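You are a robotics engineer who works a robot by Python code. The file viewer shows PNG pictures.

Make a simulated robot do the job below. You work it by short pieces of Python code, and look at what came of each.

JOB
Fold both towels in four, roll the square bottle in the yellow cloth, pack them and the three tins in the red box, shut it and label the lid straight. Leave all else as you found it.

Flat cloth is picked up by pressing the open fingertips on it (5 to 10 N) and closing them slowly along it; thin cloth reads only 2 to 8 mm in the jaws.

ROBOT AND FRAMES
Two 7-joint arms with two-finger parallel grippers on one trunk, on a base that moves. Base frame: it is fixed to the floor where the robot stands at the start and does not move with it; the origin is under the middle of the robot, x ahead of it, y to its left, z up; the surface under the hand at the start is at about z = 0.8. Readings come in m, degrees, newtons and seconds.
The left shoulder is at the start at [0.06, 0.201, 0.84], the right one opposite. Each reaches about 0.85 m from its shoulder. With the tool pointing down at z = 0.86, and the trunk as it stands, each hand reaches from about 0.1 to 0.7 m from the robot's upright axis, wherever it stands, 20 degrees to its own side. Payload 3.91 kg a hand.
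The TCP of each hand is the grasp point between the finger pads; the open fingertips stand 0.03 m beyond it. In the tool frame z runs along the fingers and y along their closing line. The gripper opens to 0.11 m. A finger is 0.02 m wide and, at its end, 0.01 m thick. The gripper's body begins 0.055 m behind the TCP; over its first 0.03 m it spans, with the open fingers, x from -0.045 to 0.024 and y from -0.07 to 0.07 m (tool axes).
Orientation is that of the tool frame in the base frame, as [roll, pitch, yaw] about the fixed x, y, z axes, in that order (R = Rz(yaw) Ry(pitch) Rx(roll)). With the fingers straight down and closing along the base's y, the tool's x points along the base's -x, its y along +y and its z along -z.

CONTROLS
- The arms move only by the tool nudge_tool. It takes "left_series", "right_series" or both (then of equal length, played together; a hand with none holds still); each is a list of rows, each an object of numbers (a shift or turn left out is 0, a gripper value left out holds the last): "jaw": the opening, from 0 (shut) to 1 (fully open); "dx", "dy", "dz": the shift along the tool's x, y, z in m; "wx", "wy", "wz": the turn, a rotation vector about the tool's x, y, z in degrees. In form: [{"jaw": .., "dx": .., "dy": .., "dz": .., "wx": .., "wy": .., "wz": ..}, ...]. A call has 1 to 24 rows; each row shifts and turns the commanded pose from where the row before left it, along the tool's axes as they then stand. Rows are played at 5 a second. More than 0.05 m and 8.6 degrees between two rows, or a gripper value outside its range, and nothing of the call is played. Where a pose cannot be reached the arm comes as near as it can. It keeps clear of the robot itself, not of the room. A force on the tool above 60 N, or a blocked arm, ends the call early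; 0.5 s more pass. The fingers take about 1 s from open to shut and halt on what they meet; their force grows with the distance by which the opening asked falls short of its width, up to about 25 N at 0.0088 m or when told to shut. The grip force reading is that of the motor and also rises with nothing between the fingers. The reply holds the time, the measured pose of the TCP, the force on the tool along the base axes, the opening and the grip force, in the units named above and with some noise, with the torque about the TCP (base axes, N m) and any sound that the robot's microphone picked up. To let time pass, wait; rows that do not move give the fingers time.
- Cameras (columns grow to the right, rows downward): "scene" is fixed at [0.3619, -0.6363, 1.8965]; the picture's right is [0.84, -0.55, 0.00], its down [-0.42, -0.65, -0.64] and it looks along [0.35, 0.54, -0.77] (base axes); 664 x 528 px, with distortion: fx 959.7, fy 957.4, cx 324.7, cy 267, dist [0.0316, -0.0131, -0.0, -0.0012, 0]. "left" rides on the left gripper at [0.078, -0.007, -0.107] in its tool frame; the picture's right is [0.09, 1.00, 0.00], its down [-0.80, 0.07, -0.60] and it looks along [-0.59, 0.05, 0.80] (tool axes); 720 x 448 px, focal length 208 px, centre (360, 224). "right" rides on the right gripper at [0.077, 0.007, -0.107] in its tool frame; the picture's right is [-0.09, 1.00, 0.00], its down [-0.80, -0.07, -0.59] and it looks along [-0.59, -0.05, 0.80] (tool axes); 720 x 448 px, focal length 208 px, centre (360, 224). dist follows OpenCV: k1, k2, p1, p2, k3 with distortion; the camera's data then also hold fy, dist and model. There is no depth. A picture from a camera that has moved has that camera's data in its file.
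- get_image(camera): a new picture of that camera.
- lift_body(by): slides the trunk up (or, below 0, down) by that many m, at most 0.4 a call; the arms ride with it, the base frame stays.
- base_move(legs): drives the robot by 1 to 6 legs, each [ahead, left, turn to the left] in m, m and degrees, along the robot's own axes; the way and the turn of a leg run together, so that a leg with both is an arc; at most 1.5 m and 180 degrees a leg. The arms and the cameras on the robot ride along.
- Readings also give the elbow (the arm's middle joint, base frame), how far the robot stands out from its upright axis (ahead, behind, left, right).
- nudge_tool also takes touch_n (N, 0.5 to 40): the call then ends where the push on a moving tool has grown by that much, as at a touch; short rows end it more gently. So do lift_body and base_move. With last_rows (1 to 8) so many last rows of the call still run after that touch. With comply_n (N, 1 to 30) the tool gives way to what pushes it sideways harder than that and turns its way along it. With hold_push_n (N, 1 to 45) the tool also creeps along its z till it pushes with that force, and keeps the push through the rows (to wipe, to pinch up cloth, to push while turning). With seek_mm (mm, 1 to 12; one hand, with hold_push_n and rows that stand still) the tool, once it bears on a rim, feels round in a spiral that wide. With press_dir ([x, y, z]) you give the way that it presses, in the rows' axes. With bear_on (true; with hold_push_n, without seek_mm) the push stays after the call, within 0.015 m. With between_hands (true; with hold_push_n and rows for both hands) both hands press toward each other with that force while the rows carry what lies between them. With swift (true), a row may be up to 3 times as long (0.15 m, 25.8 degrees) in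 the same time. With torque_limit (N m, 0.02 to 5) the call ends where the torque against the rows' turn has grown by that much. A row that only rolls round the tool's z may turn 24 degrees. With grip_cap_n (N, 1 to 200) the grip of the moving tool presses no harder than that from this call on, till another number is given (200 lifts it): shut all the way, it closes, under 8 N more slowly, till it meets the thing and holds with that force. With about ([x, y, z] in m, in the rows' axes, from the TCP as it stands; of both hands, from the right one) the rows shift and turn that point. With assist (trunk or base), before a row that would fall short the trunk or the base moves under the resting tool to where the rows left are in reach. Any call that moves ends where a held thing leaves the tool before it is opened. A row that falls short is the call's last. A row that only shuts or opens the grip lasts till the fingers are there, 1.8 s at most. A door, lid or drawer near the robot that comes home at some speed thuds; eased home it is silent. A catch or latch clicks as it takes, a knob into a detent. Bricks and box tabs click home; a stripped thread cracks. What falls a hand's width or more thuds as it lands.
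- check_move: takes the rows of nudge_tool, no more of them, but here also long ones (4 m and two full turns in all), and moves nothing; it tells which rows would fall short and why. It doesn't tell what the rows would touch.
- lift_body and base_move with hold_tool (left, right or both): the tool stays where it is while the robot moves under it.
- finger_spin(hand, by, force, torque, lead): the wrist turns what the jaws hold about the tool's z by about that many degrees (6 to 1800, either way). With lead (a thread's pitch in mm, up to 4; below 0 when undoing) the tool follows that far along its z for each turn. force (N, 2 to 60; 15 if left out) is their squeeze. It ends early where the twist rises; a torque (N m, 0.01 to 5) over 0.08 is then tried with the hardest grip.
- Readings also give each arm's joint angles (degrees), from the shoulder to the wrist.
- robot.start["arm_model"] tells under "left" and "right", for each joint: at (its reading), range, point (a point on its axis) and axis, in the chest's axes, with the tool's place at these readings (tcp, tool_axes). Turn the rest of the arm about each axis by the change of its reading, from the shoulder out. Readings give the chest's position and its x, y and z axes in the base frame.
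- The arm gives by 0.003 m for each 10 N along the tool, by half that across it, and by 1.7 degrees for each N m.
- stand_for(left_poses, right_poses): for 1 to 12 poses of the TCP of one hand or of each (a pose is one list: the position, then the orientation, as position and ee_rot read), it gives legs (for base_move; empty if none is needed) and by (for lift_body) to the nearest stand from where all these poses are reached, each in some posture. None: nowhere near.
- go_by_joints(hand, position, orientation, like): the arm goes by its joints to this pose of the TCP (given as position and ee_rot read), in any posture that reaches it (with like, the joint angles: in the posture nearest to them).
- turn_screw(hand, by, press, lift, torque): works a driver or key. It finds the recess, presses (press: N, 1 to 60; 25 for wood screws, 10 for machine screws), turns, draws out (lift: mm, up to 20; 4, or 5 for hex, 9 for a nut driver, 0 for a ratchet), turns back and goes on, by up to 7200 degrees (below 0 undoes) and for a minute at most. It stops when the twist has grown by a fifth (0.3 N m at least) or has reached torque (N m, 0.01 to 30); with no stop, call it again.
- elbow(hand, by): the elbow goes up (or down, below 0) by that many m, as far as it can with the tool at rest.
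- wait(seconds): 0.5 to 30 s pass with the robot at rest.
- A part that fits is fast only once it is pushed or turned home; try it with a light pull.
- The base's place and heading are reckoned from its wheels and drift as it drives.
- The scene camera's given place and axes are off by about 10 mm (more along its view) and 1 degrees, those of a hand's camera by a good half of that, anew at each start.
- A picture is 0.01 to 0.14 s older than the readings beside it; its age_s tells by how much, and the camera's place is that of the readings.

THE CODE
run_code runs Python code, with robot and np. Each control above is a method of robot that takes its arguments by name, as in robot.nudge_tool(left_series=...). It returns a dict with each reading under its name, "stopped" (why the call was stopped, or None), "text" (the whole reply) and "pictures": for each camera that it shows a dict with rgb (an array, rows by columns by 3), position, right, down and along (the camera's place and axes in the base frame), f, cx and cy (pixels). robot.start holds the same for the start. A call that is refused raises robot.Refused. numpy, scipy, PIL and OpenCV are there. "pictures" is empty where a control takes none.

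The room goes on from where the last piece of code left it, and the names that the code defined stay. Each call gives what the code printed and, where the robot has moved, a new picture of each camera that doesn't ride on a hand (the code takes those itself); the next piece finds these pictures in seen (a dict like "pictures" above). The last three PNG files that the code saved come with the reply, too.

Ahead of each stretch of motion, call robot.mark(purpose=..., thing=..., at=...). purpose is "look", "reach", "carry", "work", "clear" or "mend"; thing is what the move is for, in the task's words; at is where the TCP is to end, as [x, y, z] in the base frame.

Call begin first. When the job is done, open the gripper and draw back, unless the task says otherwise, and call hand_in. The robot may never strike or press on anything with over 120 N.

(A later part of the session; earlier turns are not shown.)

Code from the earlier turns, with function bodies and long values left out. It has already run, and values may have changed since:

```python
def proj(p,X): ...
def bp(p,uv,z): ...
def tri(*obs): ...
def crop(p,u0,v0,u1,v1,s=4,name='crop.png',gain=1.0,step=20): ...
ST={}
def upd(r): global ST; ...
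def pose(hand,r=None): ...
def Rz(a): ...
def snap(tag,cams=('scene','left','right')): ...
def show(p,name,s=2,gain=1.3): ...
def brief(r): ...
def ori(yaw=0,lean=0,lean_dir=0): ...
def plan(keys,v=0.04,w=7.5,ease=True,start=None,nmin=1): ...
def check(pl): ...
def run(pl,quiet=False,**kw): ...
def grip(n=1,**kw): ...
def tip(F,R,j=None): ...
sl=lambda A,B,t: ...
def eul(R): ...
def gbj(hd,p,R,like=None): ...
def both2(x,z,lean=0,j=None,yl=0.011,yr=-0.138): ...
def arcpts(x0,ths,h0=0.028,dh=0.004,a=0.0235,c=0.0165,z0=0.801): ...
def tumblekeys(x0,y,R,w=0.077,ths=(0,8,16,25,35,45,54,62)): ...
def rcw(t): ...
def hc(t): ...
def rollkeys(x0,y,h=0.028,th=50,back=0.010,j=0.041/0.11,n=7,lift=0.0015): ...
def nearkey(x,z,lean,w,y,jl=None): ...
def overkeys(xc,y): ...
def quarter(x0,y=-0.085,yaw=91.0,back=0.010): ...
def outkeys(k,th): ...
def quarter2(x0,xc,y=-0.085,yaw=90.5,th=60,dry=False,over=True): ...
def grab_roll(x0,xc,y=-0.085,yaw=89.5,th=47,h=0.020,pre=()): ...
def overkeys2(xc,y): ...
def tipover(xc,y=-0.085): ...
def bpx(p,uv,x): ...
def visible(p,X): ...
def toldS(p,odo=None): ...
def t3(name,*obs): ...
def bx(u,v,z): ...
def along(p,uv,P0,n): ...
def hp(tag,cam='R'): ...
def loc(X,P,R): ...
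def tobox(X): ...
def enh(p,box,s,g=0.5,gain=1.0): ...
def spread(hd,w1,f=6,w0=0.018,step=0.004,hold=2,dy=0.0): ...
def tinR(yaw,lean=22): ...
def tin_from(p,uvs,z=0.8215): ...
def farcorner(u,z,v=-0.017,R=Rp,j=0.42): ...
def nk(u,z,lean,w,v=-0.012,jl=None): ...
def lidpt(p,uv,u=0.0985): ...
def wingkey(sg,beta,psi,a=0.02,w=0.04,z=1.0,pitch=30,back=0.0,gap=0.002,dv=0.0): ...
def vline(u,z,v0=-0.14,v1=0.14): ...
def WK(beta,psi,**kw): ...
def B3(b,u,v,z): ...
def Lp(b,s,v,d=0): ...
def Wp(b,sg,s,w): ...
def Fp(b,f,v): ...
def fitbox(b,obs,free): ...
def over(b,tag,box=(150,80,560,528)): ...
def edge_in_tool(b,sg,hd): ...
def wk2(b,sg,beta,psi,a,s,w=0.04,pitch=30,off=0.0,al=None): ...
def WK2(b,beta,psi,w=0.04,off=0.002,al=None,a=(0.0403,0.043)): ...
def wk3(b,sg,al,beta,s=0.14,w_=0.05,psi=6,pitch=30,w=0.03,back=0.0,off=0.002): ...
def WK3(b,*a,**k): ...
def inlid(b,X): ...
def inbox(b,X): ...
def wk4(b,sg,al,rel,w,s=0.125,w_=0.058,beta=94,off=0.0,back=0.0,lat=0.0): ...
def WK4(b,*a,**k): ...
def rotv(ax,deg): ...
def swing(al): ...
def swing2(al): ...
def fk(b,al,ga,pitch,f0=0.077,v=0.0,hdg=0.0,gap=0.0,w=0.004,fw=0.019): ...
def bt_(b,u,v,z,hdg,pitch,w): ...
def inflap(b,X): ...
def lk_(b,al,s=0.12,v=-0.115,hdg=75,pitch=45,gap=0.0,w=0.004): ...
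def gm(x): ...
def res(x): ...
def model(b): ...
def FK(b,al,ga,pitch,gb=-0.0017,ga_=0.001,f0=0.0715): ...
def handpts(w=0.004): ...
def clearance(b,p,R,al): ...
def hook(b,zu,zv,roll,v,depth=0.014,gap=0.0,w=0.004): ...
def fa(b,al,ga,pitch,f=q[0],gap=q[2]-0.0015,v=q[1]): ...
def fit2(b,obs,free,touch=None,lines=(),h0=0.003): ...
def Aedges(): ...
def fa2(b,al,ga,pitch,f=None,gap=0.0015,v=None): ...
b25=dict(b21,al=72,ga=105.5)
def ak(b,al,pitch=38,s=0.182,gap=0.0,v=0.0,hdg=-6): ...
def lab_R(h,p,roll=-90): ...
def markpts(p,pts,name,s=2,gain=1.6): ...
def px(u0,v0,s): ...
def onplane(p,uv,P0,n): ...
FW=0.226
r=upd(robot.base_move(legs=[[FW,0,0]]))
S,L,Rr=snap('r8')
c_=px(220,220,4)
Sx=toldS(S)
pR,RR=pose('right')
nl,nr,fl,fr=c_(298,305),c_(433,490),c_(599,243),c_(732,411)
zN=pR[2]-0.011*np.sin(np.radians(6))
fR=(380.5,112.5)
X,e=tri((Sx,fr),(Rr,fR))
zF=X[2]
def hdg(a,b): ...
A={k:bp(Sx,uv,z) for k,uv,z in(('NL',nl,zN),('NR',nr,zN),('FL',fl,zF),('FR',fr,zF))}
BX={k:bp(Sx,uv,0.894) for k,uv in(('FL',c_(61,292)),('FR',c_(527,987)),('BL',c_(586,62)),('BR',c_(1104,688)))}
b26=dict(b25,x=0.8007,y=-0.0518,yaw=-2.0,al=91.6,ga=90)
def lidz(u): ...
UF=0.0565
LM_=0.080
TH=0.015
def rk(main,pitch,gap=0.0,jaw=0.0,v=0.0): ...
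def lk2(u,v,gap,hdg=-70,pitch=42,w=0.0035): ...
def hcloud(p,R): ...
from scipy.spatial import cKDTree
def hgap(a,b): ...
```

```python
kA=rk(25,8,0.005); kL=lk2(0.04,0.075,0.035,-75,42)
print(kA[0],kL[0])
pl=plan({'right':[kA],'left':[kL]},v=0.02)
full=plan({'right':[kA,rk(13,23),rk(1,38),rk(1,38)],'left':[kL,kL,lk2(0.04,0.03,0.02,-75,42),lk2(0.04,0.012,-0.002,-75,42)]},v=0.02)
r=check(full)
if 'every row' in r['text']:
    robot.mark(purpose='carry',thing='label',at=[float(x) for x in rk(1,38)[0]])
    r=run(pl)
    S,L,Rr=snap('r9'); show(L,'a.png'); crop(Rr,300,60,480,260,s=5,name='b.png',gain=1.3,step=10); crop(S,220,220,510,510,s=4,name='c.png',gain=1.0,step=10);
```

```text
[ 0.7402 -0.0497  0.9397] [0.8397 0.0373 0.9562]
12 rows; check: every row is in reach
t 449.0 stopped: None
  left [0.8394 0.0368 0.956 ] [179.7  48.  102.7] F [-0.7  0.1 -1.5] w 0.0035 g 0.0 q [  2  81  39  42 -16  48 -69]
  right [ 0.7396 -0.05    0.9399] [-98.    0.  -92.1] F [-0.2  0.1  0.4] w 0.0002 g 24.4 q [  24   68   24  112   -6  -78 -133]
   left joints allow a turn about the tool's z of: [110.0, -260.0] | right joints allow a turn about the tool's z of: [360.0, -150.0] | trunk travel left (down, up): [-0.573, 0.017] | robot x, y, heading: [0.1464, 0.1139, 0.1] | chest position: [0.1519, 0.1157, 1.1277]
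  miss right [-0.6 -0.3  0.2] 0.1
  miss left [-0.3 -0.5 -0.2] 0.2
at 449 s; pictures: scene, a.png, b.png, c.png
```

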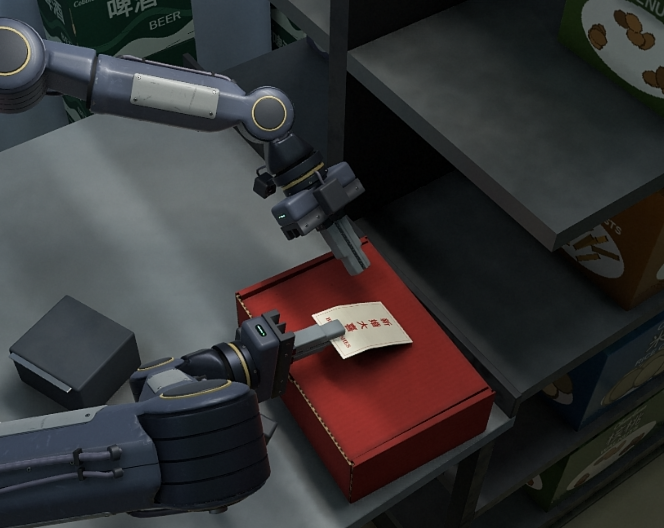

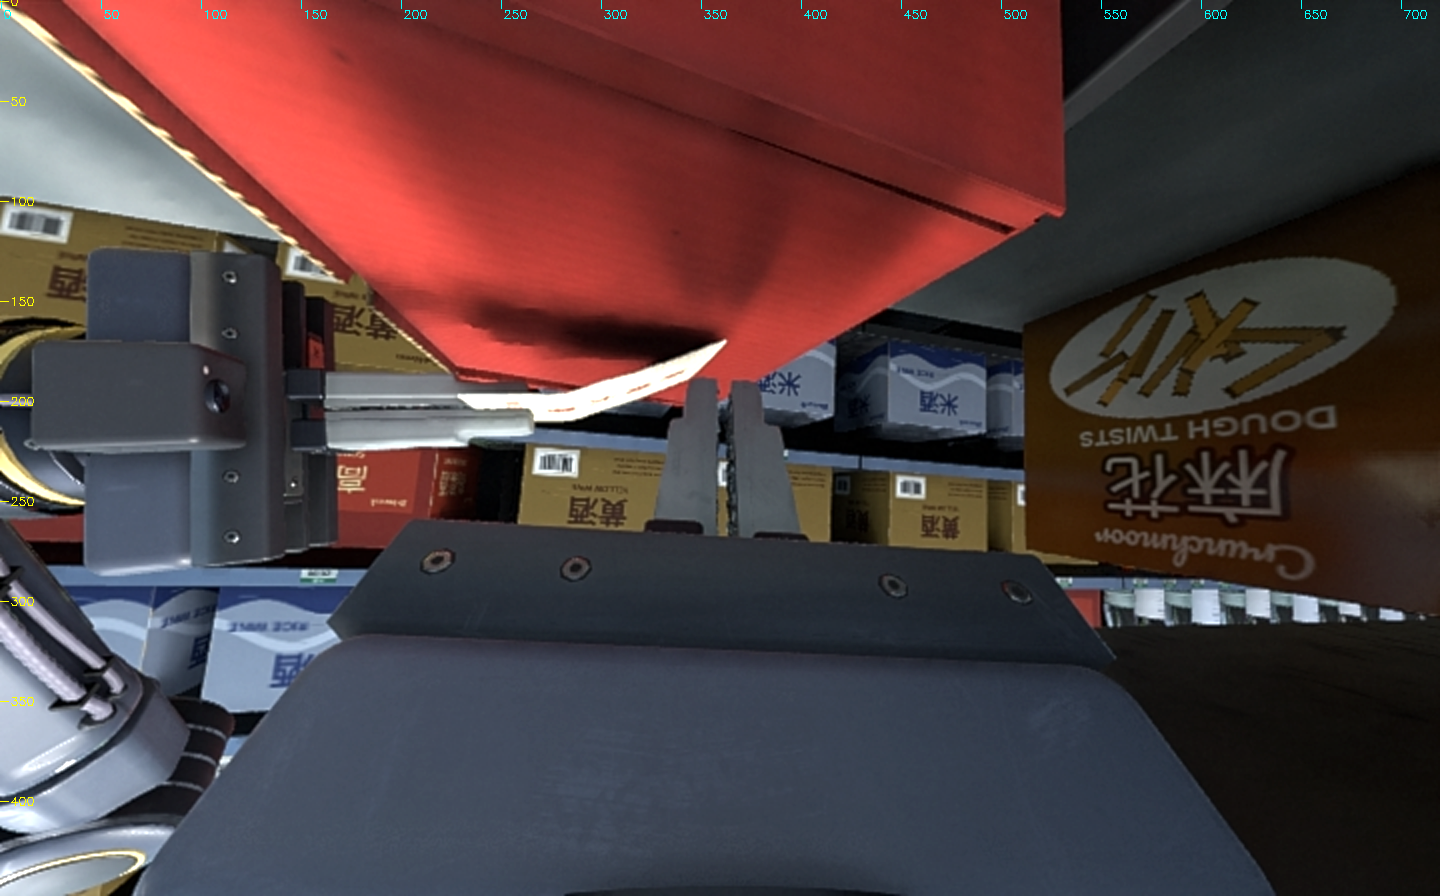

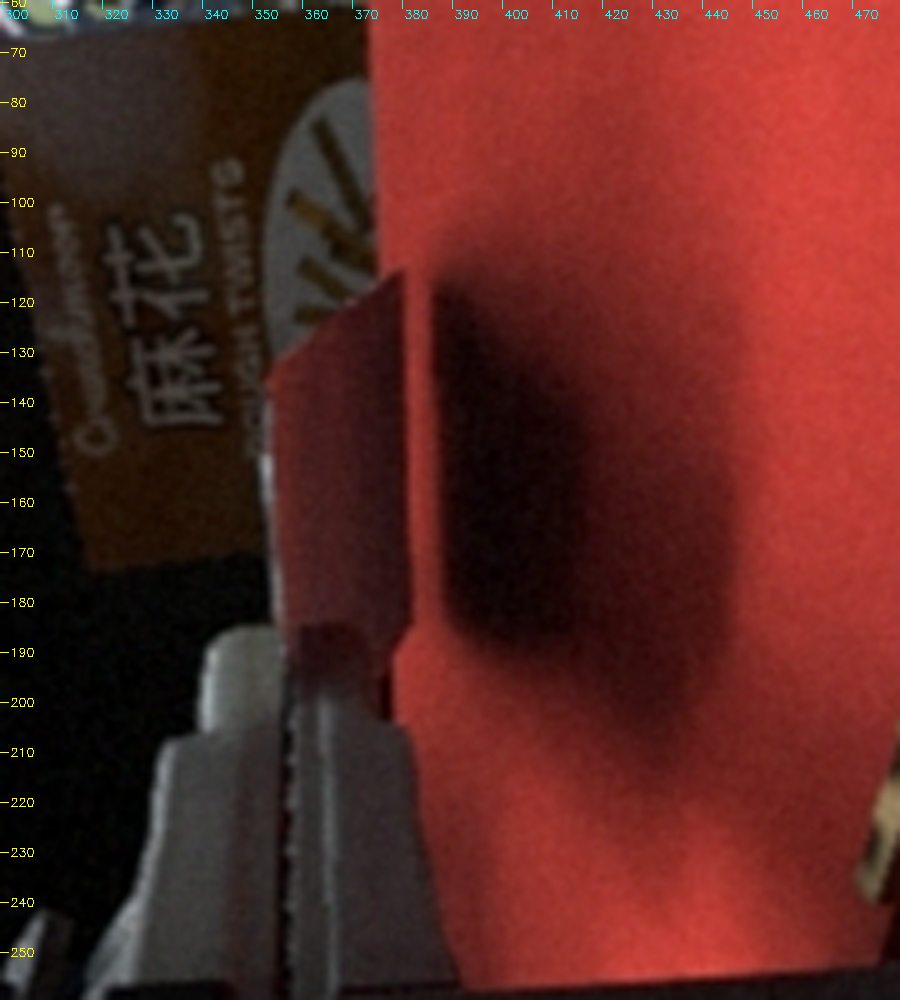

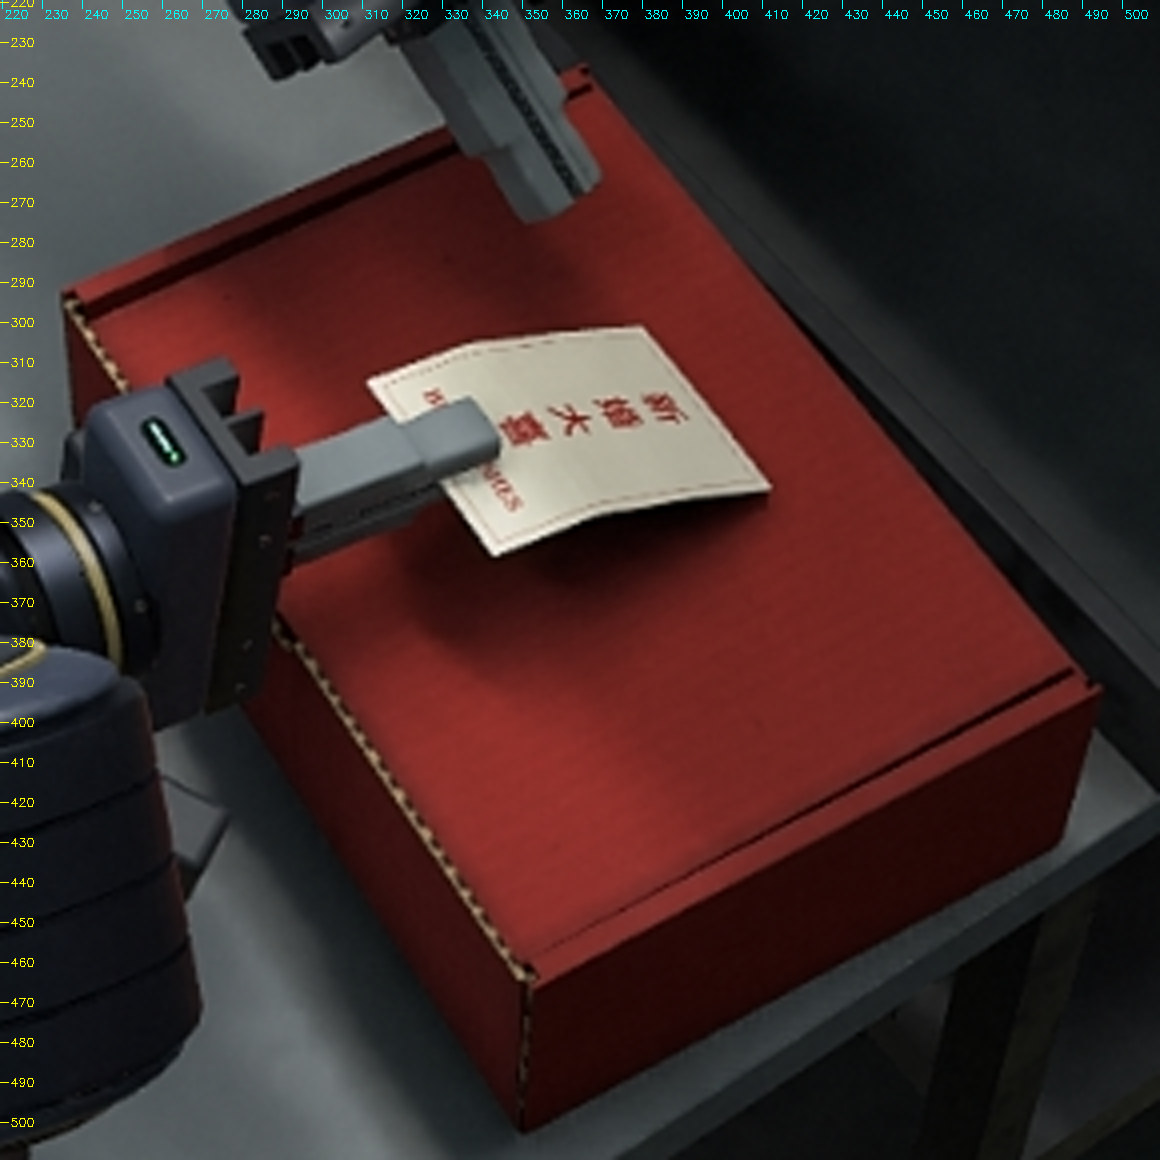

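```python
Sx=toldS(S); pR,RR=pose('right')
C0=np.mean(list(BX.values()),0); YB=-2.42
def ub(X): return Rz(-YB)@(X-C0)
A={k:bp(Sx,uv,z) for k,uv,z in(('NL',c_(365,380),pR[2]-0.0015),('NR',c_(495,557),pR[2]-0.0015),('FL',c_(641,326),0.900),('FR',c_(772,490),0.900))}
for k in A: print(k,(ub(A[k])*1000).round(1))
print('near edge',hdg(A['NR'],A['NL'])-90-YB,'far',hdg(A['FR'],A['FL'])-90-YB,'long',hdg((A['NR']+A['NL'])/2,(A['FR']+A['FL'])/2)-YB)
```

```text
NL [-50.8  37.1  44.4]
NR [-50.3 -40.5  44.4]
FL [53.5 36.7  6. ]
FR [ 53.9 -40.1   6. ]
near edge 0.3774708022575606 far 0.28968064216979705 long -0.0005579143874450132
at 449 s; pictures: none, as the robot has not moved
```

```python
UF=0.0585; V0=0.0015
ks=[rk(25,8,0.0005,v=V0),rk(19,15,0.0003,v=V0),rk(13,23,0.0003,v=V0),rk(7,31,0.0003,v=V0),rk(1,38,0.0003,v=V0)]
kl=[sl_ for sl_ in [lk2(0.04,v,g,-75,42) for v,g in((0.072,0.034),(0.06,0.031),(0.045,0.026),(0.03,0.02),(0.018,0.012))]]
pl=plan({'right':ks,'left':kl},v=0.012,w=4)
print(len(pl['right']),min(hgap(a,b) for a,b in zip(pl['right'],pl['left'])))
robot.mark(purpose='carry',thing='label',at=[float(x) for x in ks[-1][0]])
r=run(pl,touch_n=6)
S,L,Rr=snap('r10'); crop(L,100,60,460,280,s=4,name='a.png',gain=1.0); crop(Rr,260,40,480,260,s=5,name='b.png',gain=1.3,step=10); crop(S,220,220,510,510,s=4,name='c.png',gain=1.0,step=10);
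```

```text
10 0.020930918741845835
t 451.9 stopped: None
  left [ 0.8377 -0.0199  0.9337] [179.8  48.  102.8] F [-1.  -0.3 -1.6] w 0.0035 g 0.1 q [ -5  88  38  34 -16  47 -67]
  right [ 0.7438 -0.048   0.9239] [-127.8    0.2  -91.8] F [-0.2  0.5  0.4] w 0.0002 g 24.8 q [  18   56   25  108   32  -46 -148]
   left joints allow a turn about the tool's z of: [110.0, -250.0] | right joints allow a turn about the tool's z of: [360.0, -200.0] | trunk travel left (down, up): [-0.573, 0.017] | robot x, y, heading: [0.1464, 0.1139, 0.1] | chest position: [0.152, 0.1154, 1.1285]
  miss right [-0.   0.3 -0.2] 0.3
  miss left [-0.  -0.2  0.5] 0.1
at 452 s; pictures: scene, a.png, b.png, c.png
```

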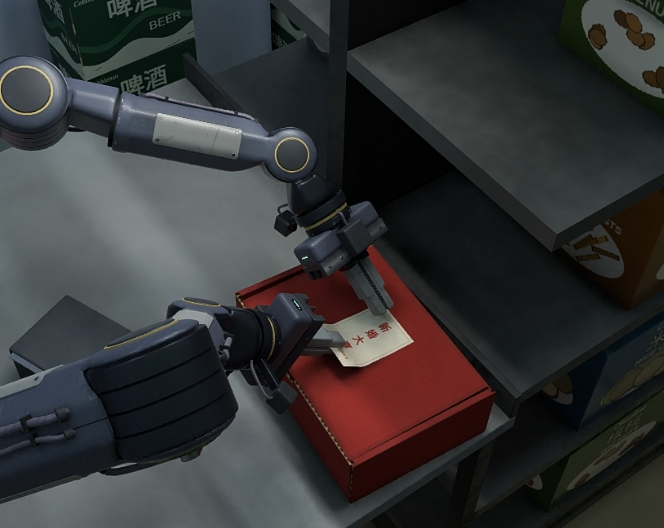

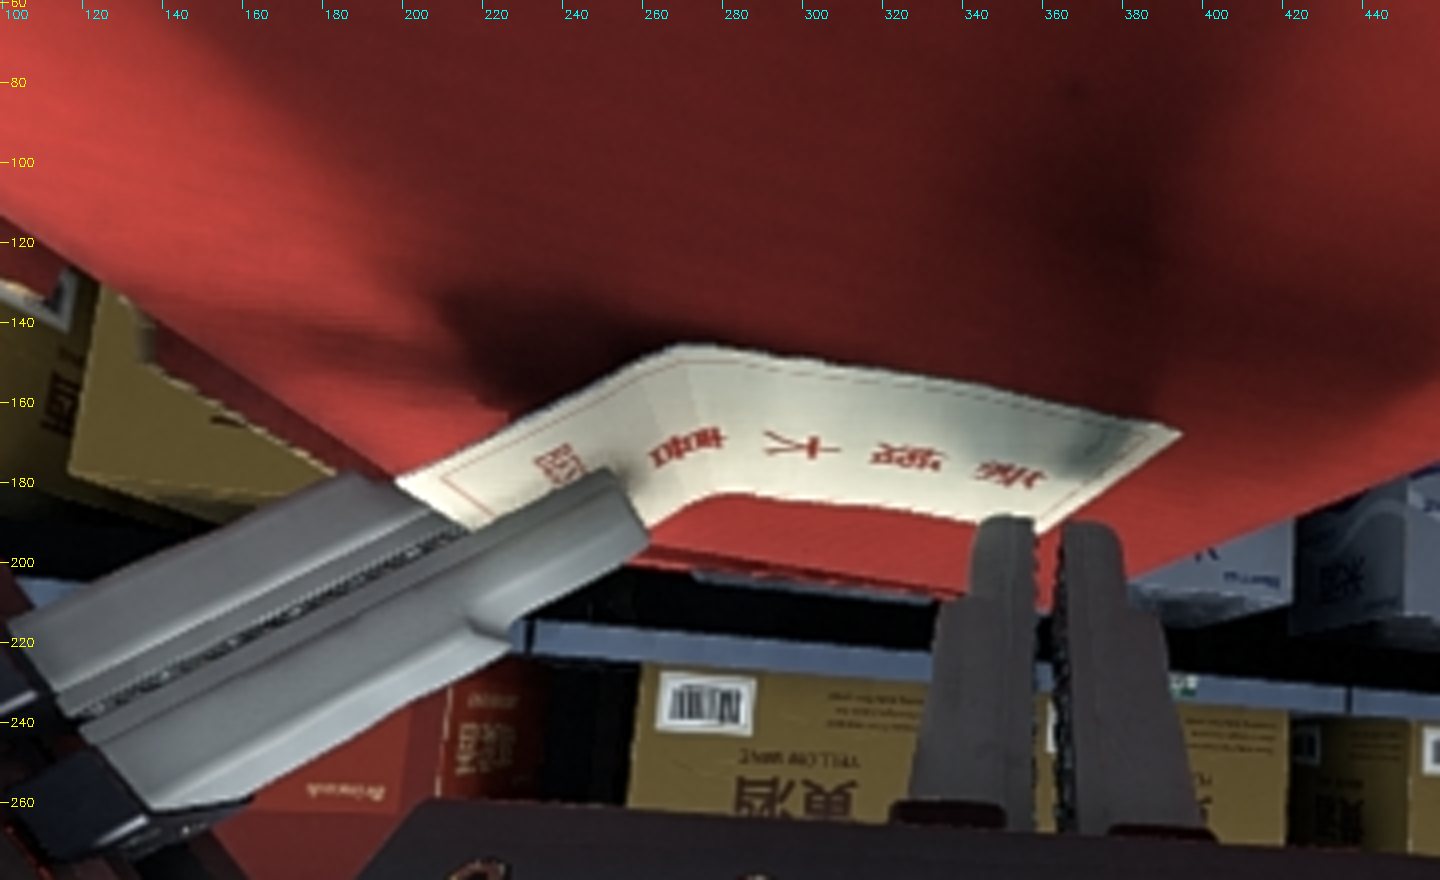

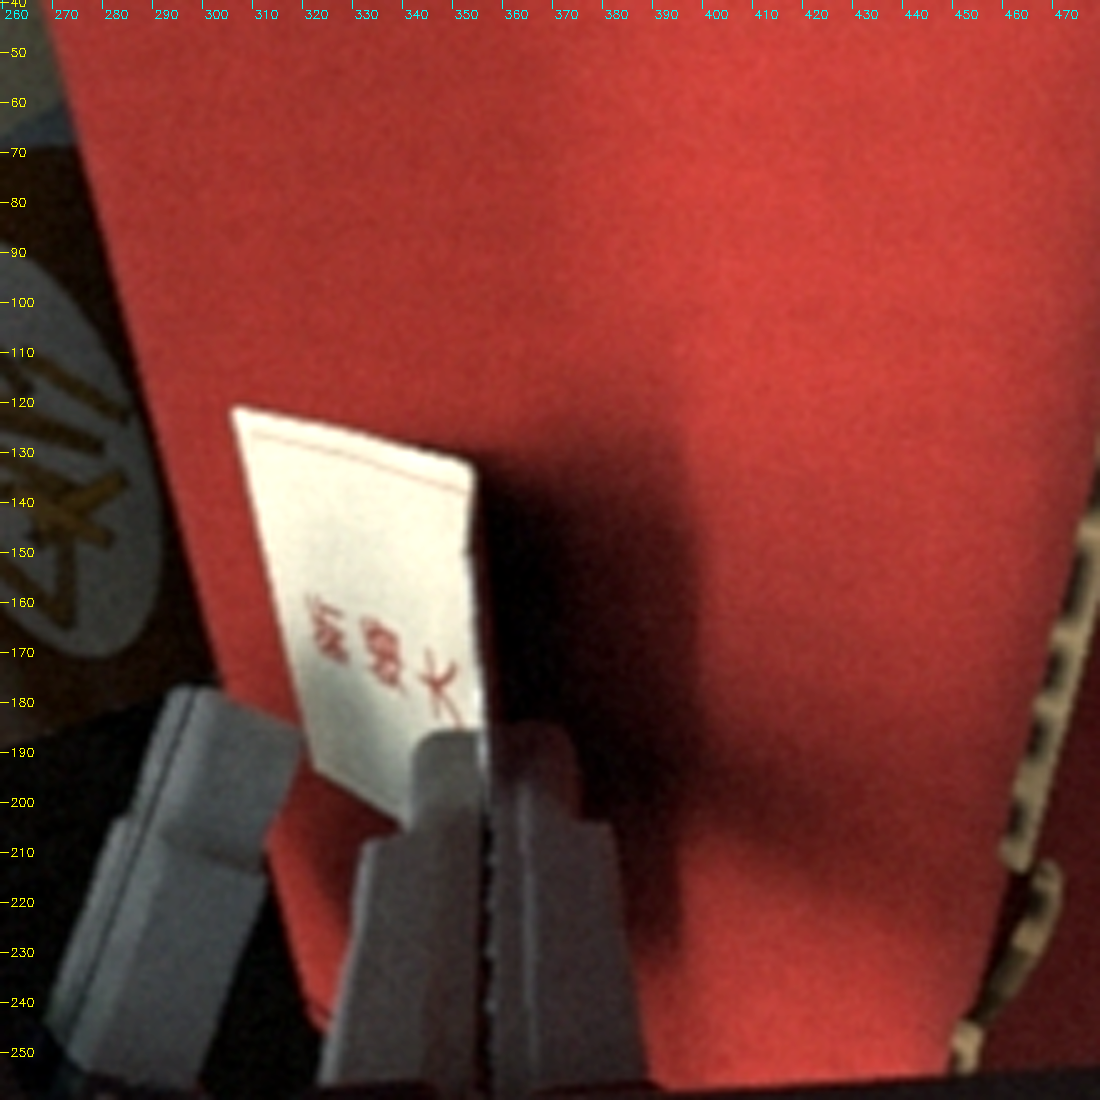

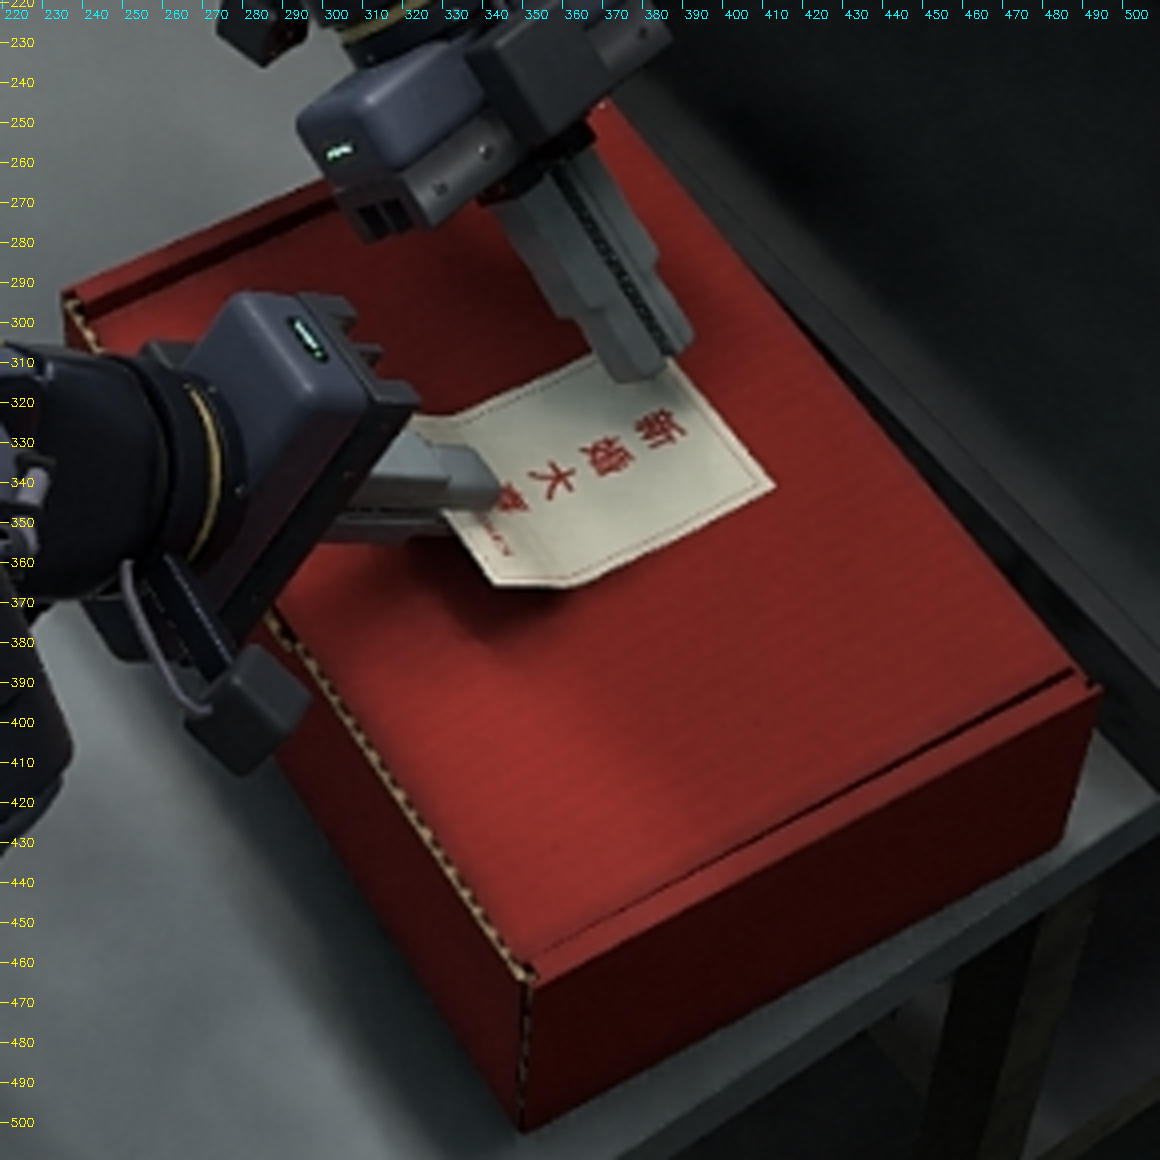

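```python
k1=lk2(0.04,0.009,0.002,-75,42); k2=lk2(0.04,0.007,-0.005,-75,42)
pl=plan({'left':[k1,k2]},v=0.003,ease=False)
print(len(pl['left']),min(hgap(pose('right'),b) for b in pl['left']))
robot.mark(purpose='work',thing='label',at=[float(x) for x in k2[0]])
F0L=np.array(ST['left_force'])
r=run(pl,touch_n=4)
print('dF',np.array(ST['left_force'])-F0L)
S,L,Rr=snap('r11'); crop(L,100,60,460,280,s=4,name='a.png',gain=1.0); crop(Rr,260,40,480,260,s=5,name='b.png',gain=1.3,step=10); crop(S,220,220,510,510,s=4,name='c.png',gain=1.0,step=10);
```

```text
8 0.01989828931739361
t 453.9 stopped: stopped in row 7 (left hand): the force on the tool changed by as much as was asked; the commanded pose now lies on the row's line, as far along as the tool got
  left [ 0.8377 -0.0295  0.9219] [-179.6   48.   103.3] F [-1.2 -0.4 -1.4] w 0.0035 g 0.0 q [ -6  90  38  30 -15  48 -68]
  right [ 0.7439 -0.0479  0.9239] [-127.7    0.2  -91.8] F [0.4 0.9 0.5] w 0.0002 g 24.5 q [  18   56   25  108   31  -46 -148]
   left joints allow a turn about the tool's z of: [110.0, -250.0] | trunk travel left (down, up): [-0.573, 0.017] | robot x, y, heading: [0.1464, 0.1139, 0.1] | chest position: [0.152, 0.1154, 1.1284] | stopped in row 7 (left hand): the force on the tool changed by as much as was asked; the commanded pose now lies on the row's line, as far along as the tool got
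  miss left [0.4 1.2 5.7] 0.3
dF [-0.2 -0.1  0.2]
at 454 s; pictures: scene, a.png, b.png, c.png
```

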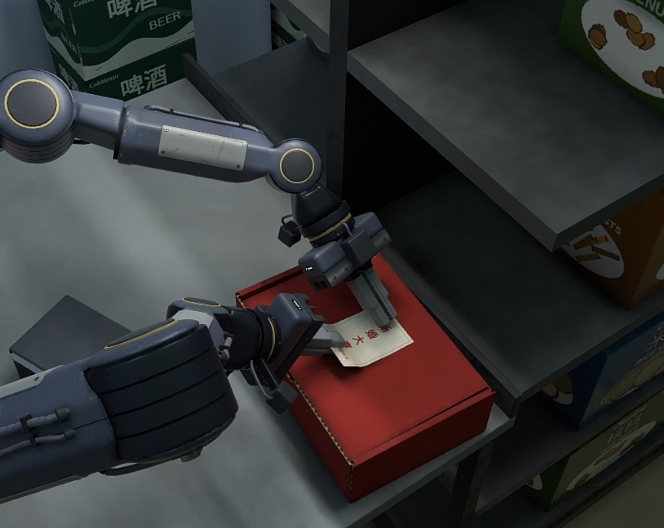

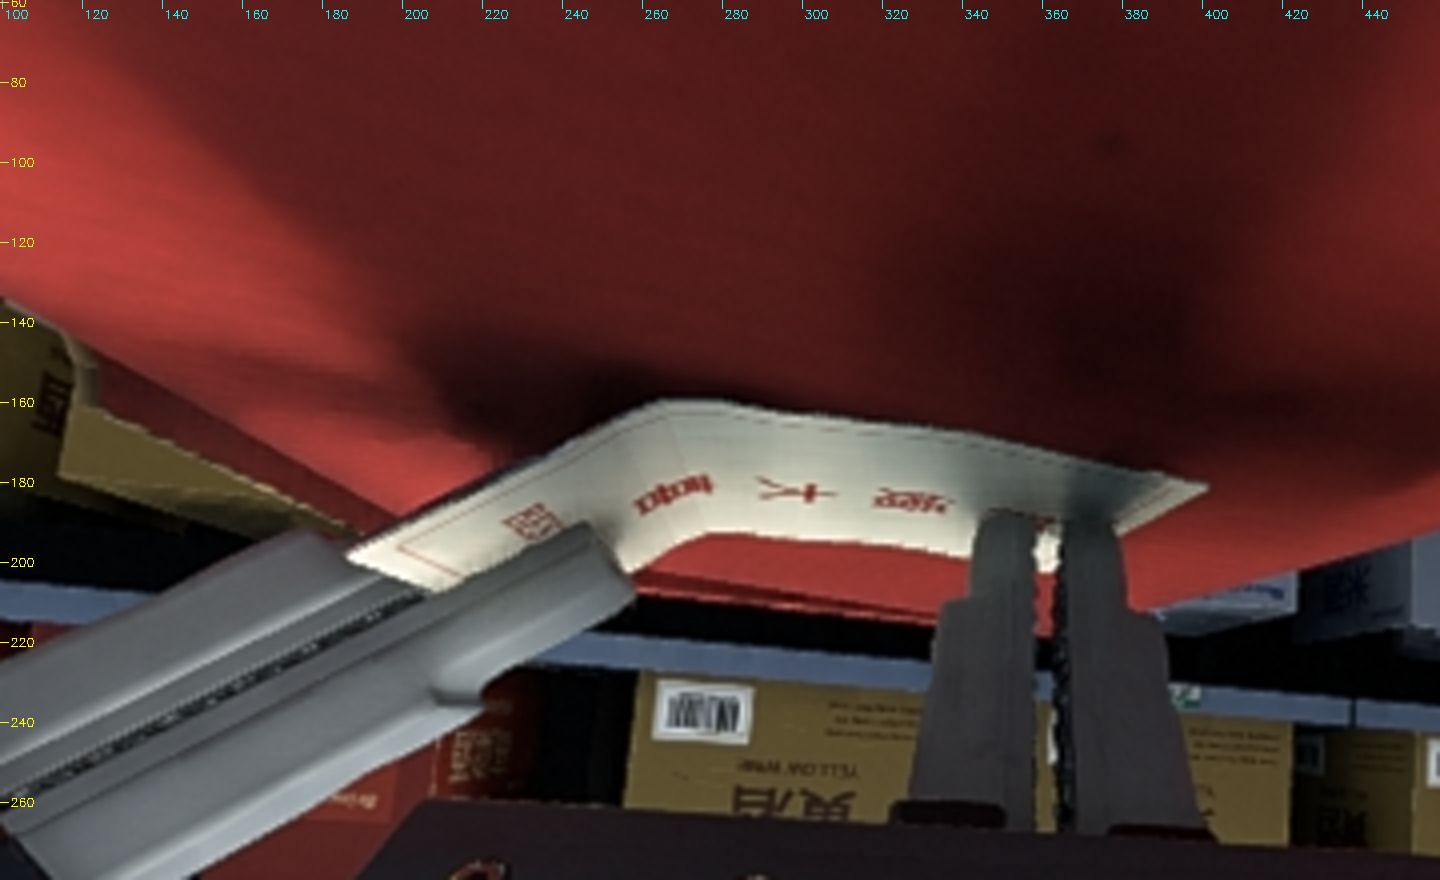

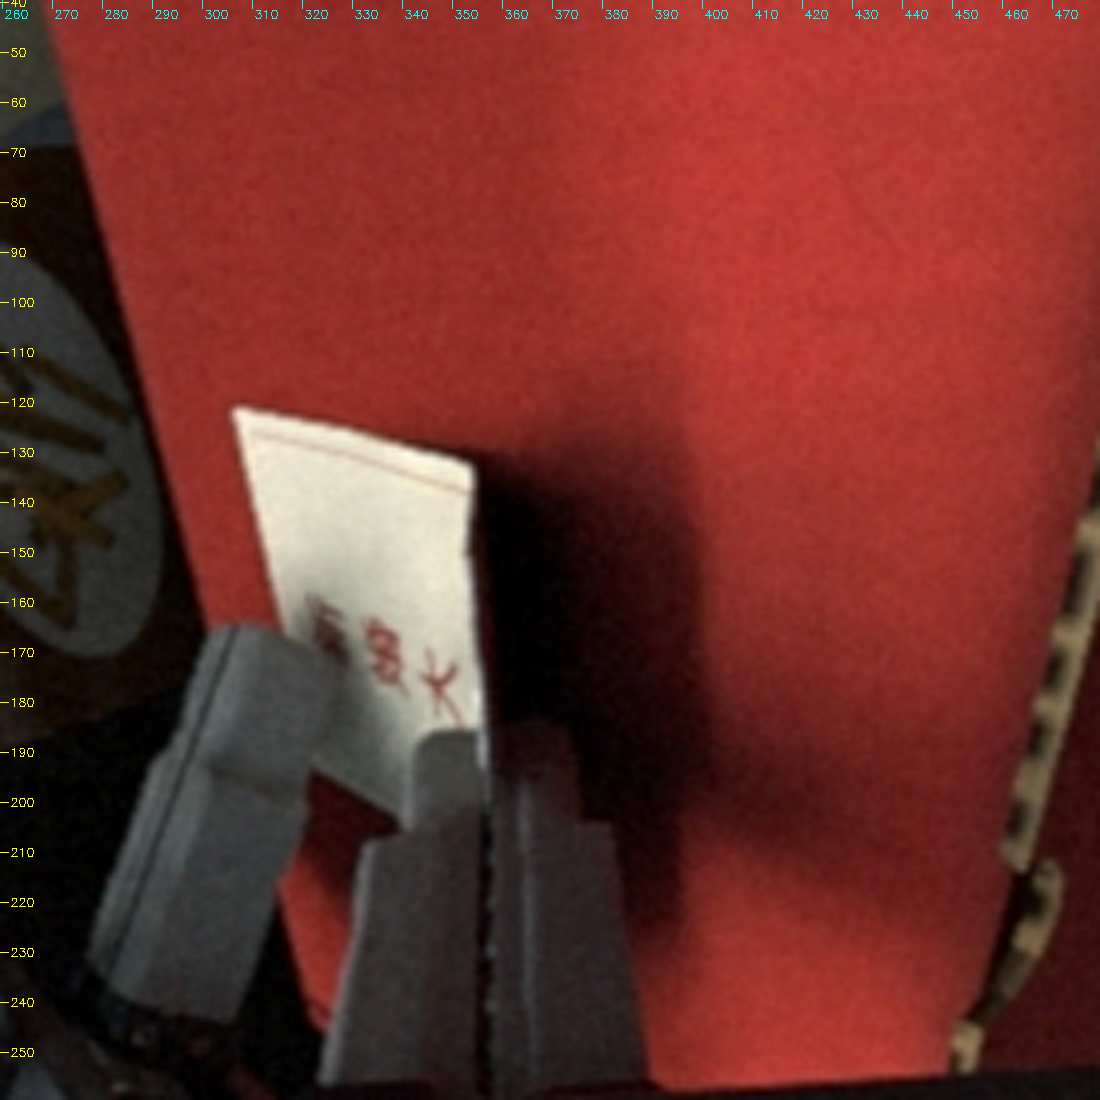

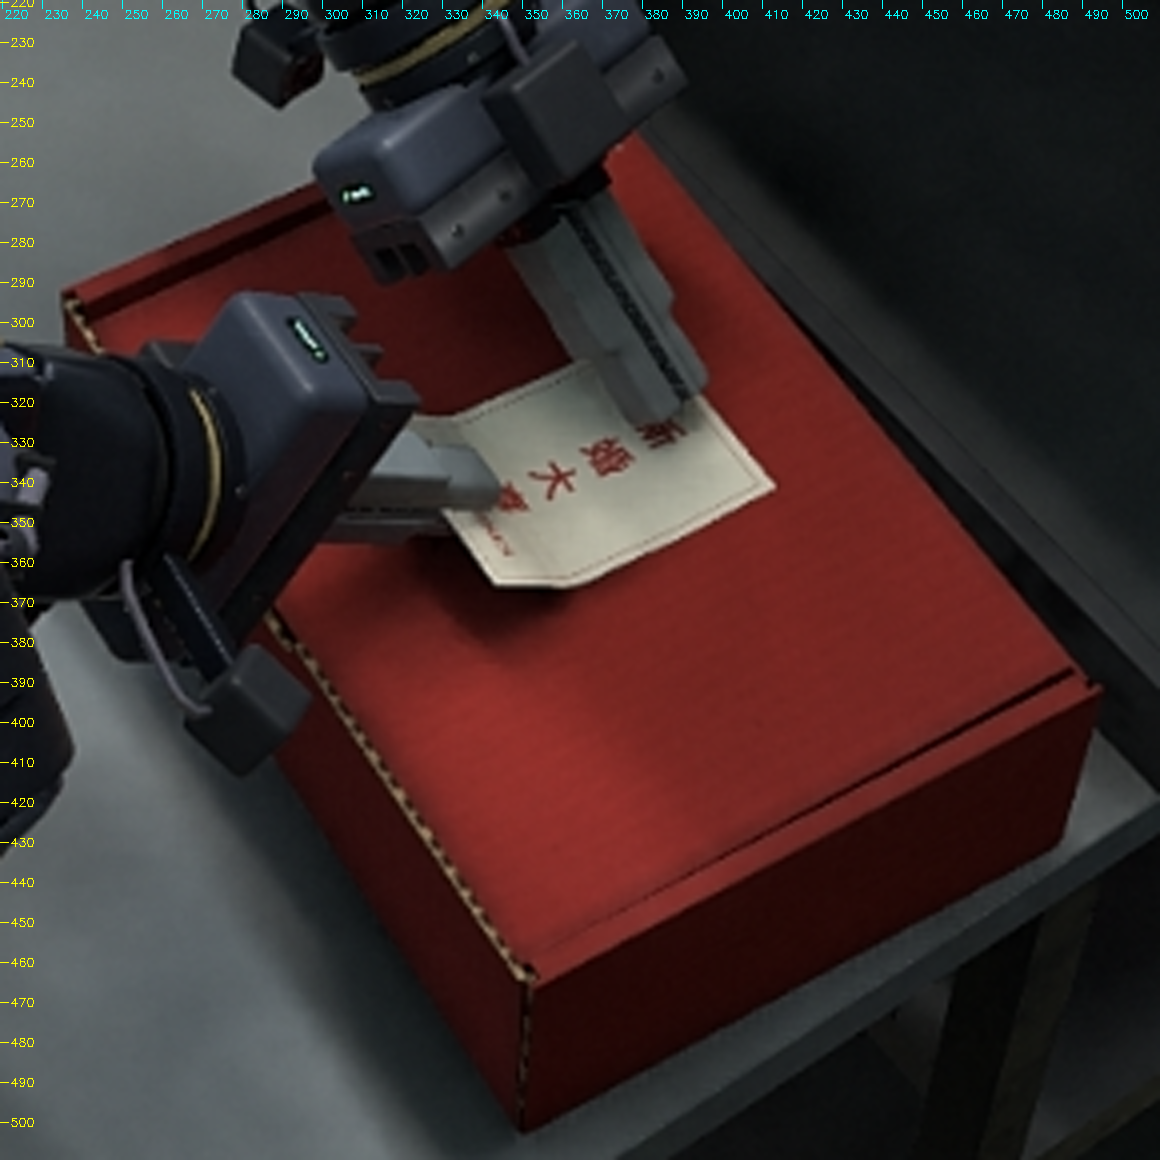

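```python
pL,RL=pose('left')
def shiftrow(hand,d,**k):
    p,R=pose(hand); t=R.T@np.array(d,float); return dict(dx=float(t[0]),dy=float(t[1]),dz=float(t[2]),**k)
r=upd(robot.nudge_tool(left_series=[shiftrow('left',[0,0,-0.0015])])); brief(r)
print('dF',np.array(ST['left_force'])-F0L)
```

```text
t 454.2 stopped: None
  left [ 0.8377 -0.0295  0.9219] [-179.6   48.   103.2] F [-1.2 -0.4  1.2] w 0.0034 g 0.1 q [ -6  90  38  30 -15  47 -68]
  right [ 0.7439 -0.048   0.924 ] [-127.7    0.2  -91.8] F [1.1 0.9 0.5] w 0.0002 g 24.3 q [  18   56   25  108   31  -46 -148]
   left joints allow a turn about the tool's z of: [110.0, -250.0] | trunk travel left (down, up): [-0.573, 0.017] | robot x, y, heading: [0.1464, 0.1139, 0.1] | chest position: [0.152, 0.1154, 1.1285]
dF [-0.2 -0.1  2.8]
at 454 s; pictures: scene
```

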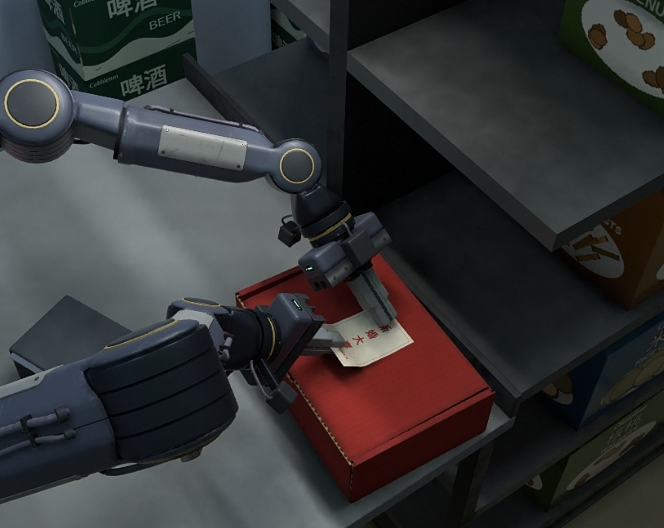

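```python
pR,RR=pose('right')
endR=np.array([0.625,-0.12,1.0])
robot.mark(purpose='clear',thing='label',at=[float(x) for x in endR])
r=grip(right=0.009/0.11)
S,L,Rr=snap('r12'); crop(L,100,60,460,280,s=4,name='a.png',gain=1.0)
pl=plan({'right':[(pR-RR[:,2]*0.015+[0,0,0.0005],None,None),(pR-RR[:,2]*0.035,None,None)]},v=0.008)
if abs(ST['right_force'][2]-0.5)<3:
    r=run(pl)
    S,L,Rr=snap('r13'); crop(L,100,60,460,280,s=4,name='b.png',gain=1.0); crop(S,220,220,510,510,s=4,name='c.png',gain=1.0,step=10);
```

```text
t 455.0 stopped: None
  left [ 0.8375 -0.029   0.9217] [-179.7   48.1  103.2] F [-1.2 -0.1  1.3] w 0.0034 g 0.1 q [ -6  90  38  31 -15  47 -68]
  right [ 0.744  -0.0479  0.9242] [-127.7    0.2  -91.8] F [-0.4  0.6  0.5] w 0.0086 g 0.1 q [  18   56   25  108   32  -46 -148]
   right joints allow a turn about the tool's z of: [360.0, -170.0] | trunk travel left (down, up): [-0.573, 0.017] | robot x, y, heading: [0.1464, 0.1139, 0.1] | chest position: [0.1517, 0.1155, 1.1285]
t 456.7 stopped: None
  left [ 0.8374 -0.0289  0.9217] [-179.6   48.1  103.2] F [-1.2 -0.3  1.3] w 0.0034 g 0.0 q [ -6  90  38  31 -15  47 -68]
  right [ 0.7159 -0.0468  0.9454] [-127.7    0.2  -91.8] F [0.3 0.4 0.6] w 0.0086 g 0.1 q [  17   51   26  115   33  -48 -146]
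   right joints allow a turn about the tool's z of: [360.0, -170.0] | trunk travel left (down, up): [-0.573, 0.017] | robot x, y, heading: [0.1464, 0.1139, 0.1] | chest position: [0.1516, 0.1155, 1.1285]
  miss right [-0.3  0.4 -0. ] 0.0
at 457 s; pictures: scene, a.png, b.png, c.png
```

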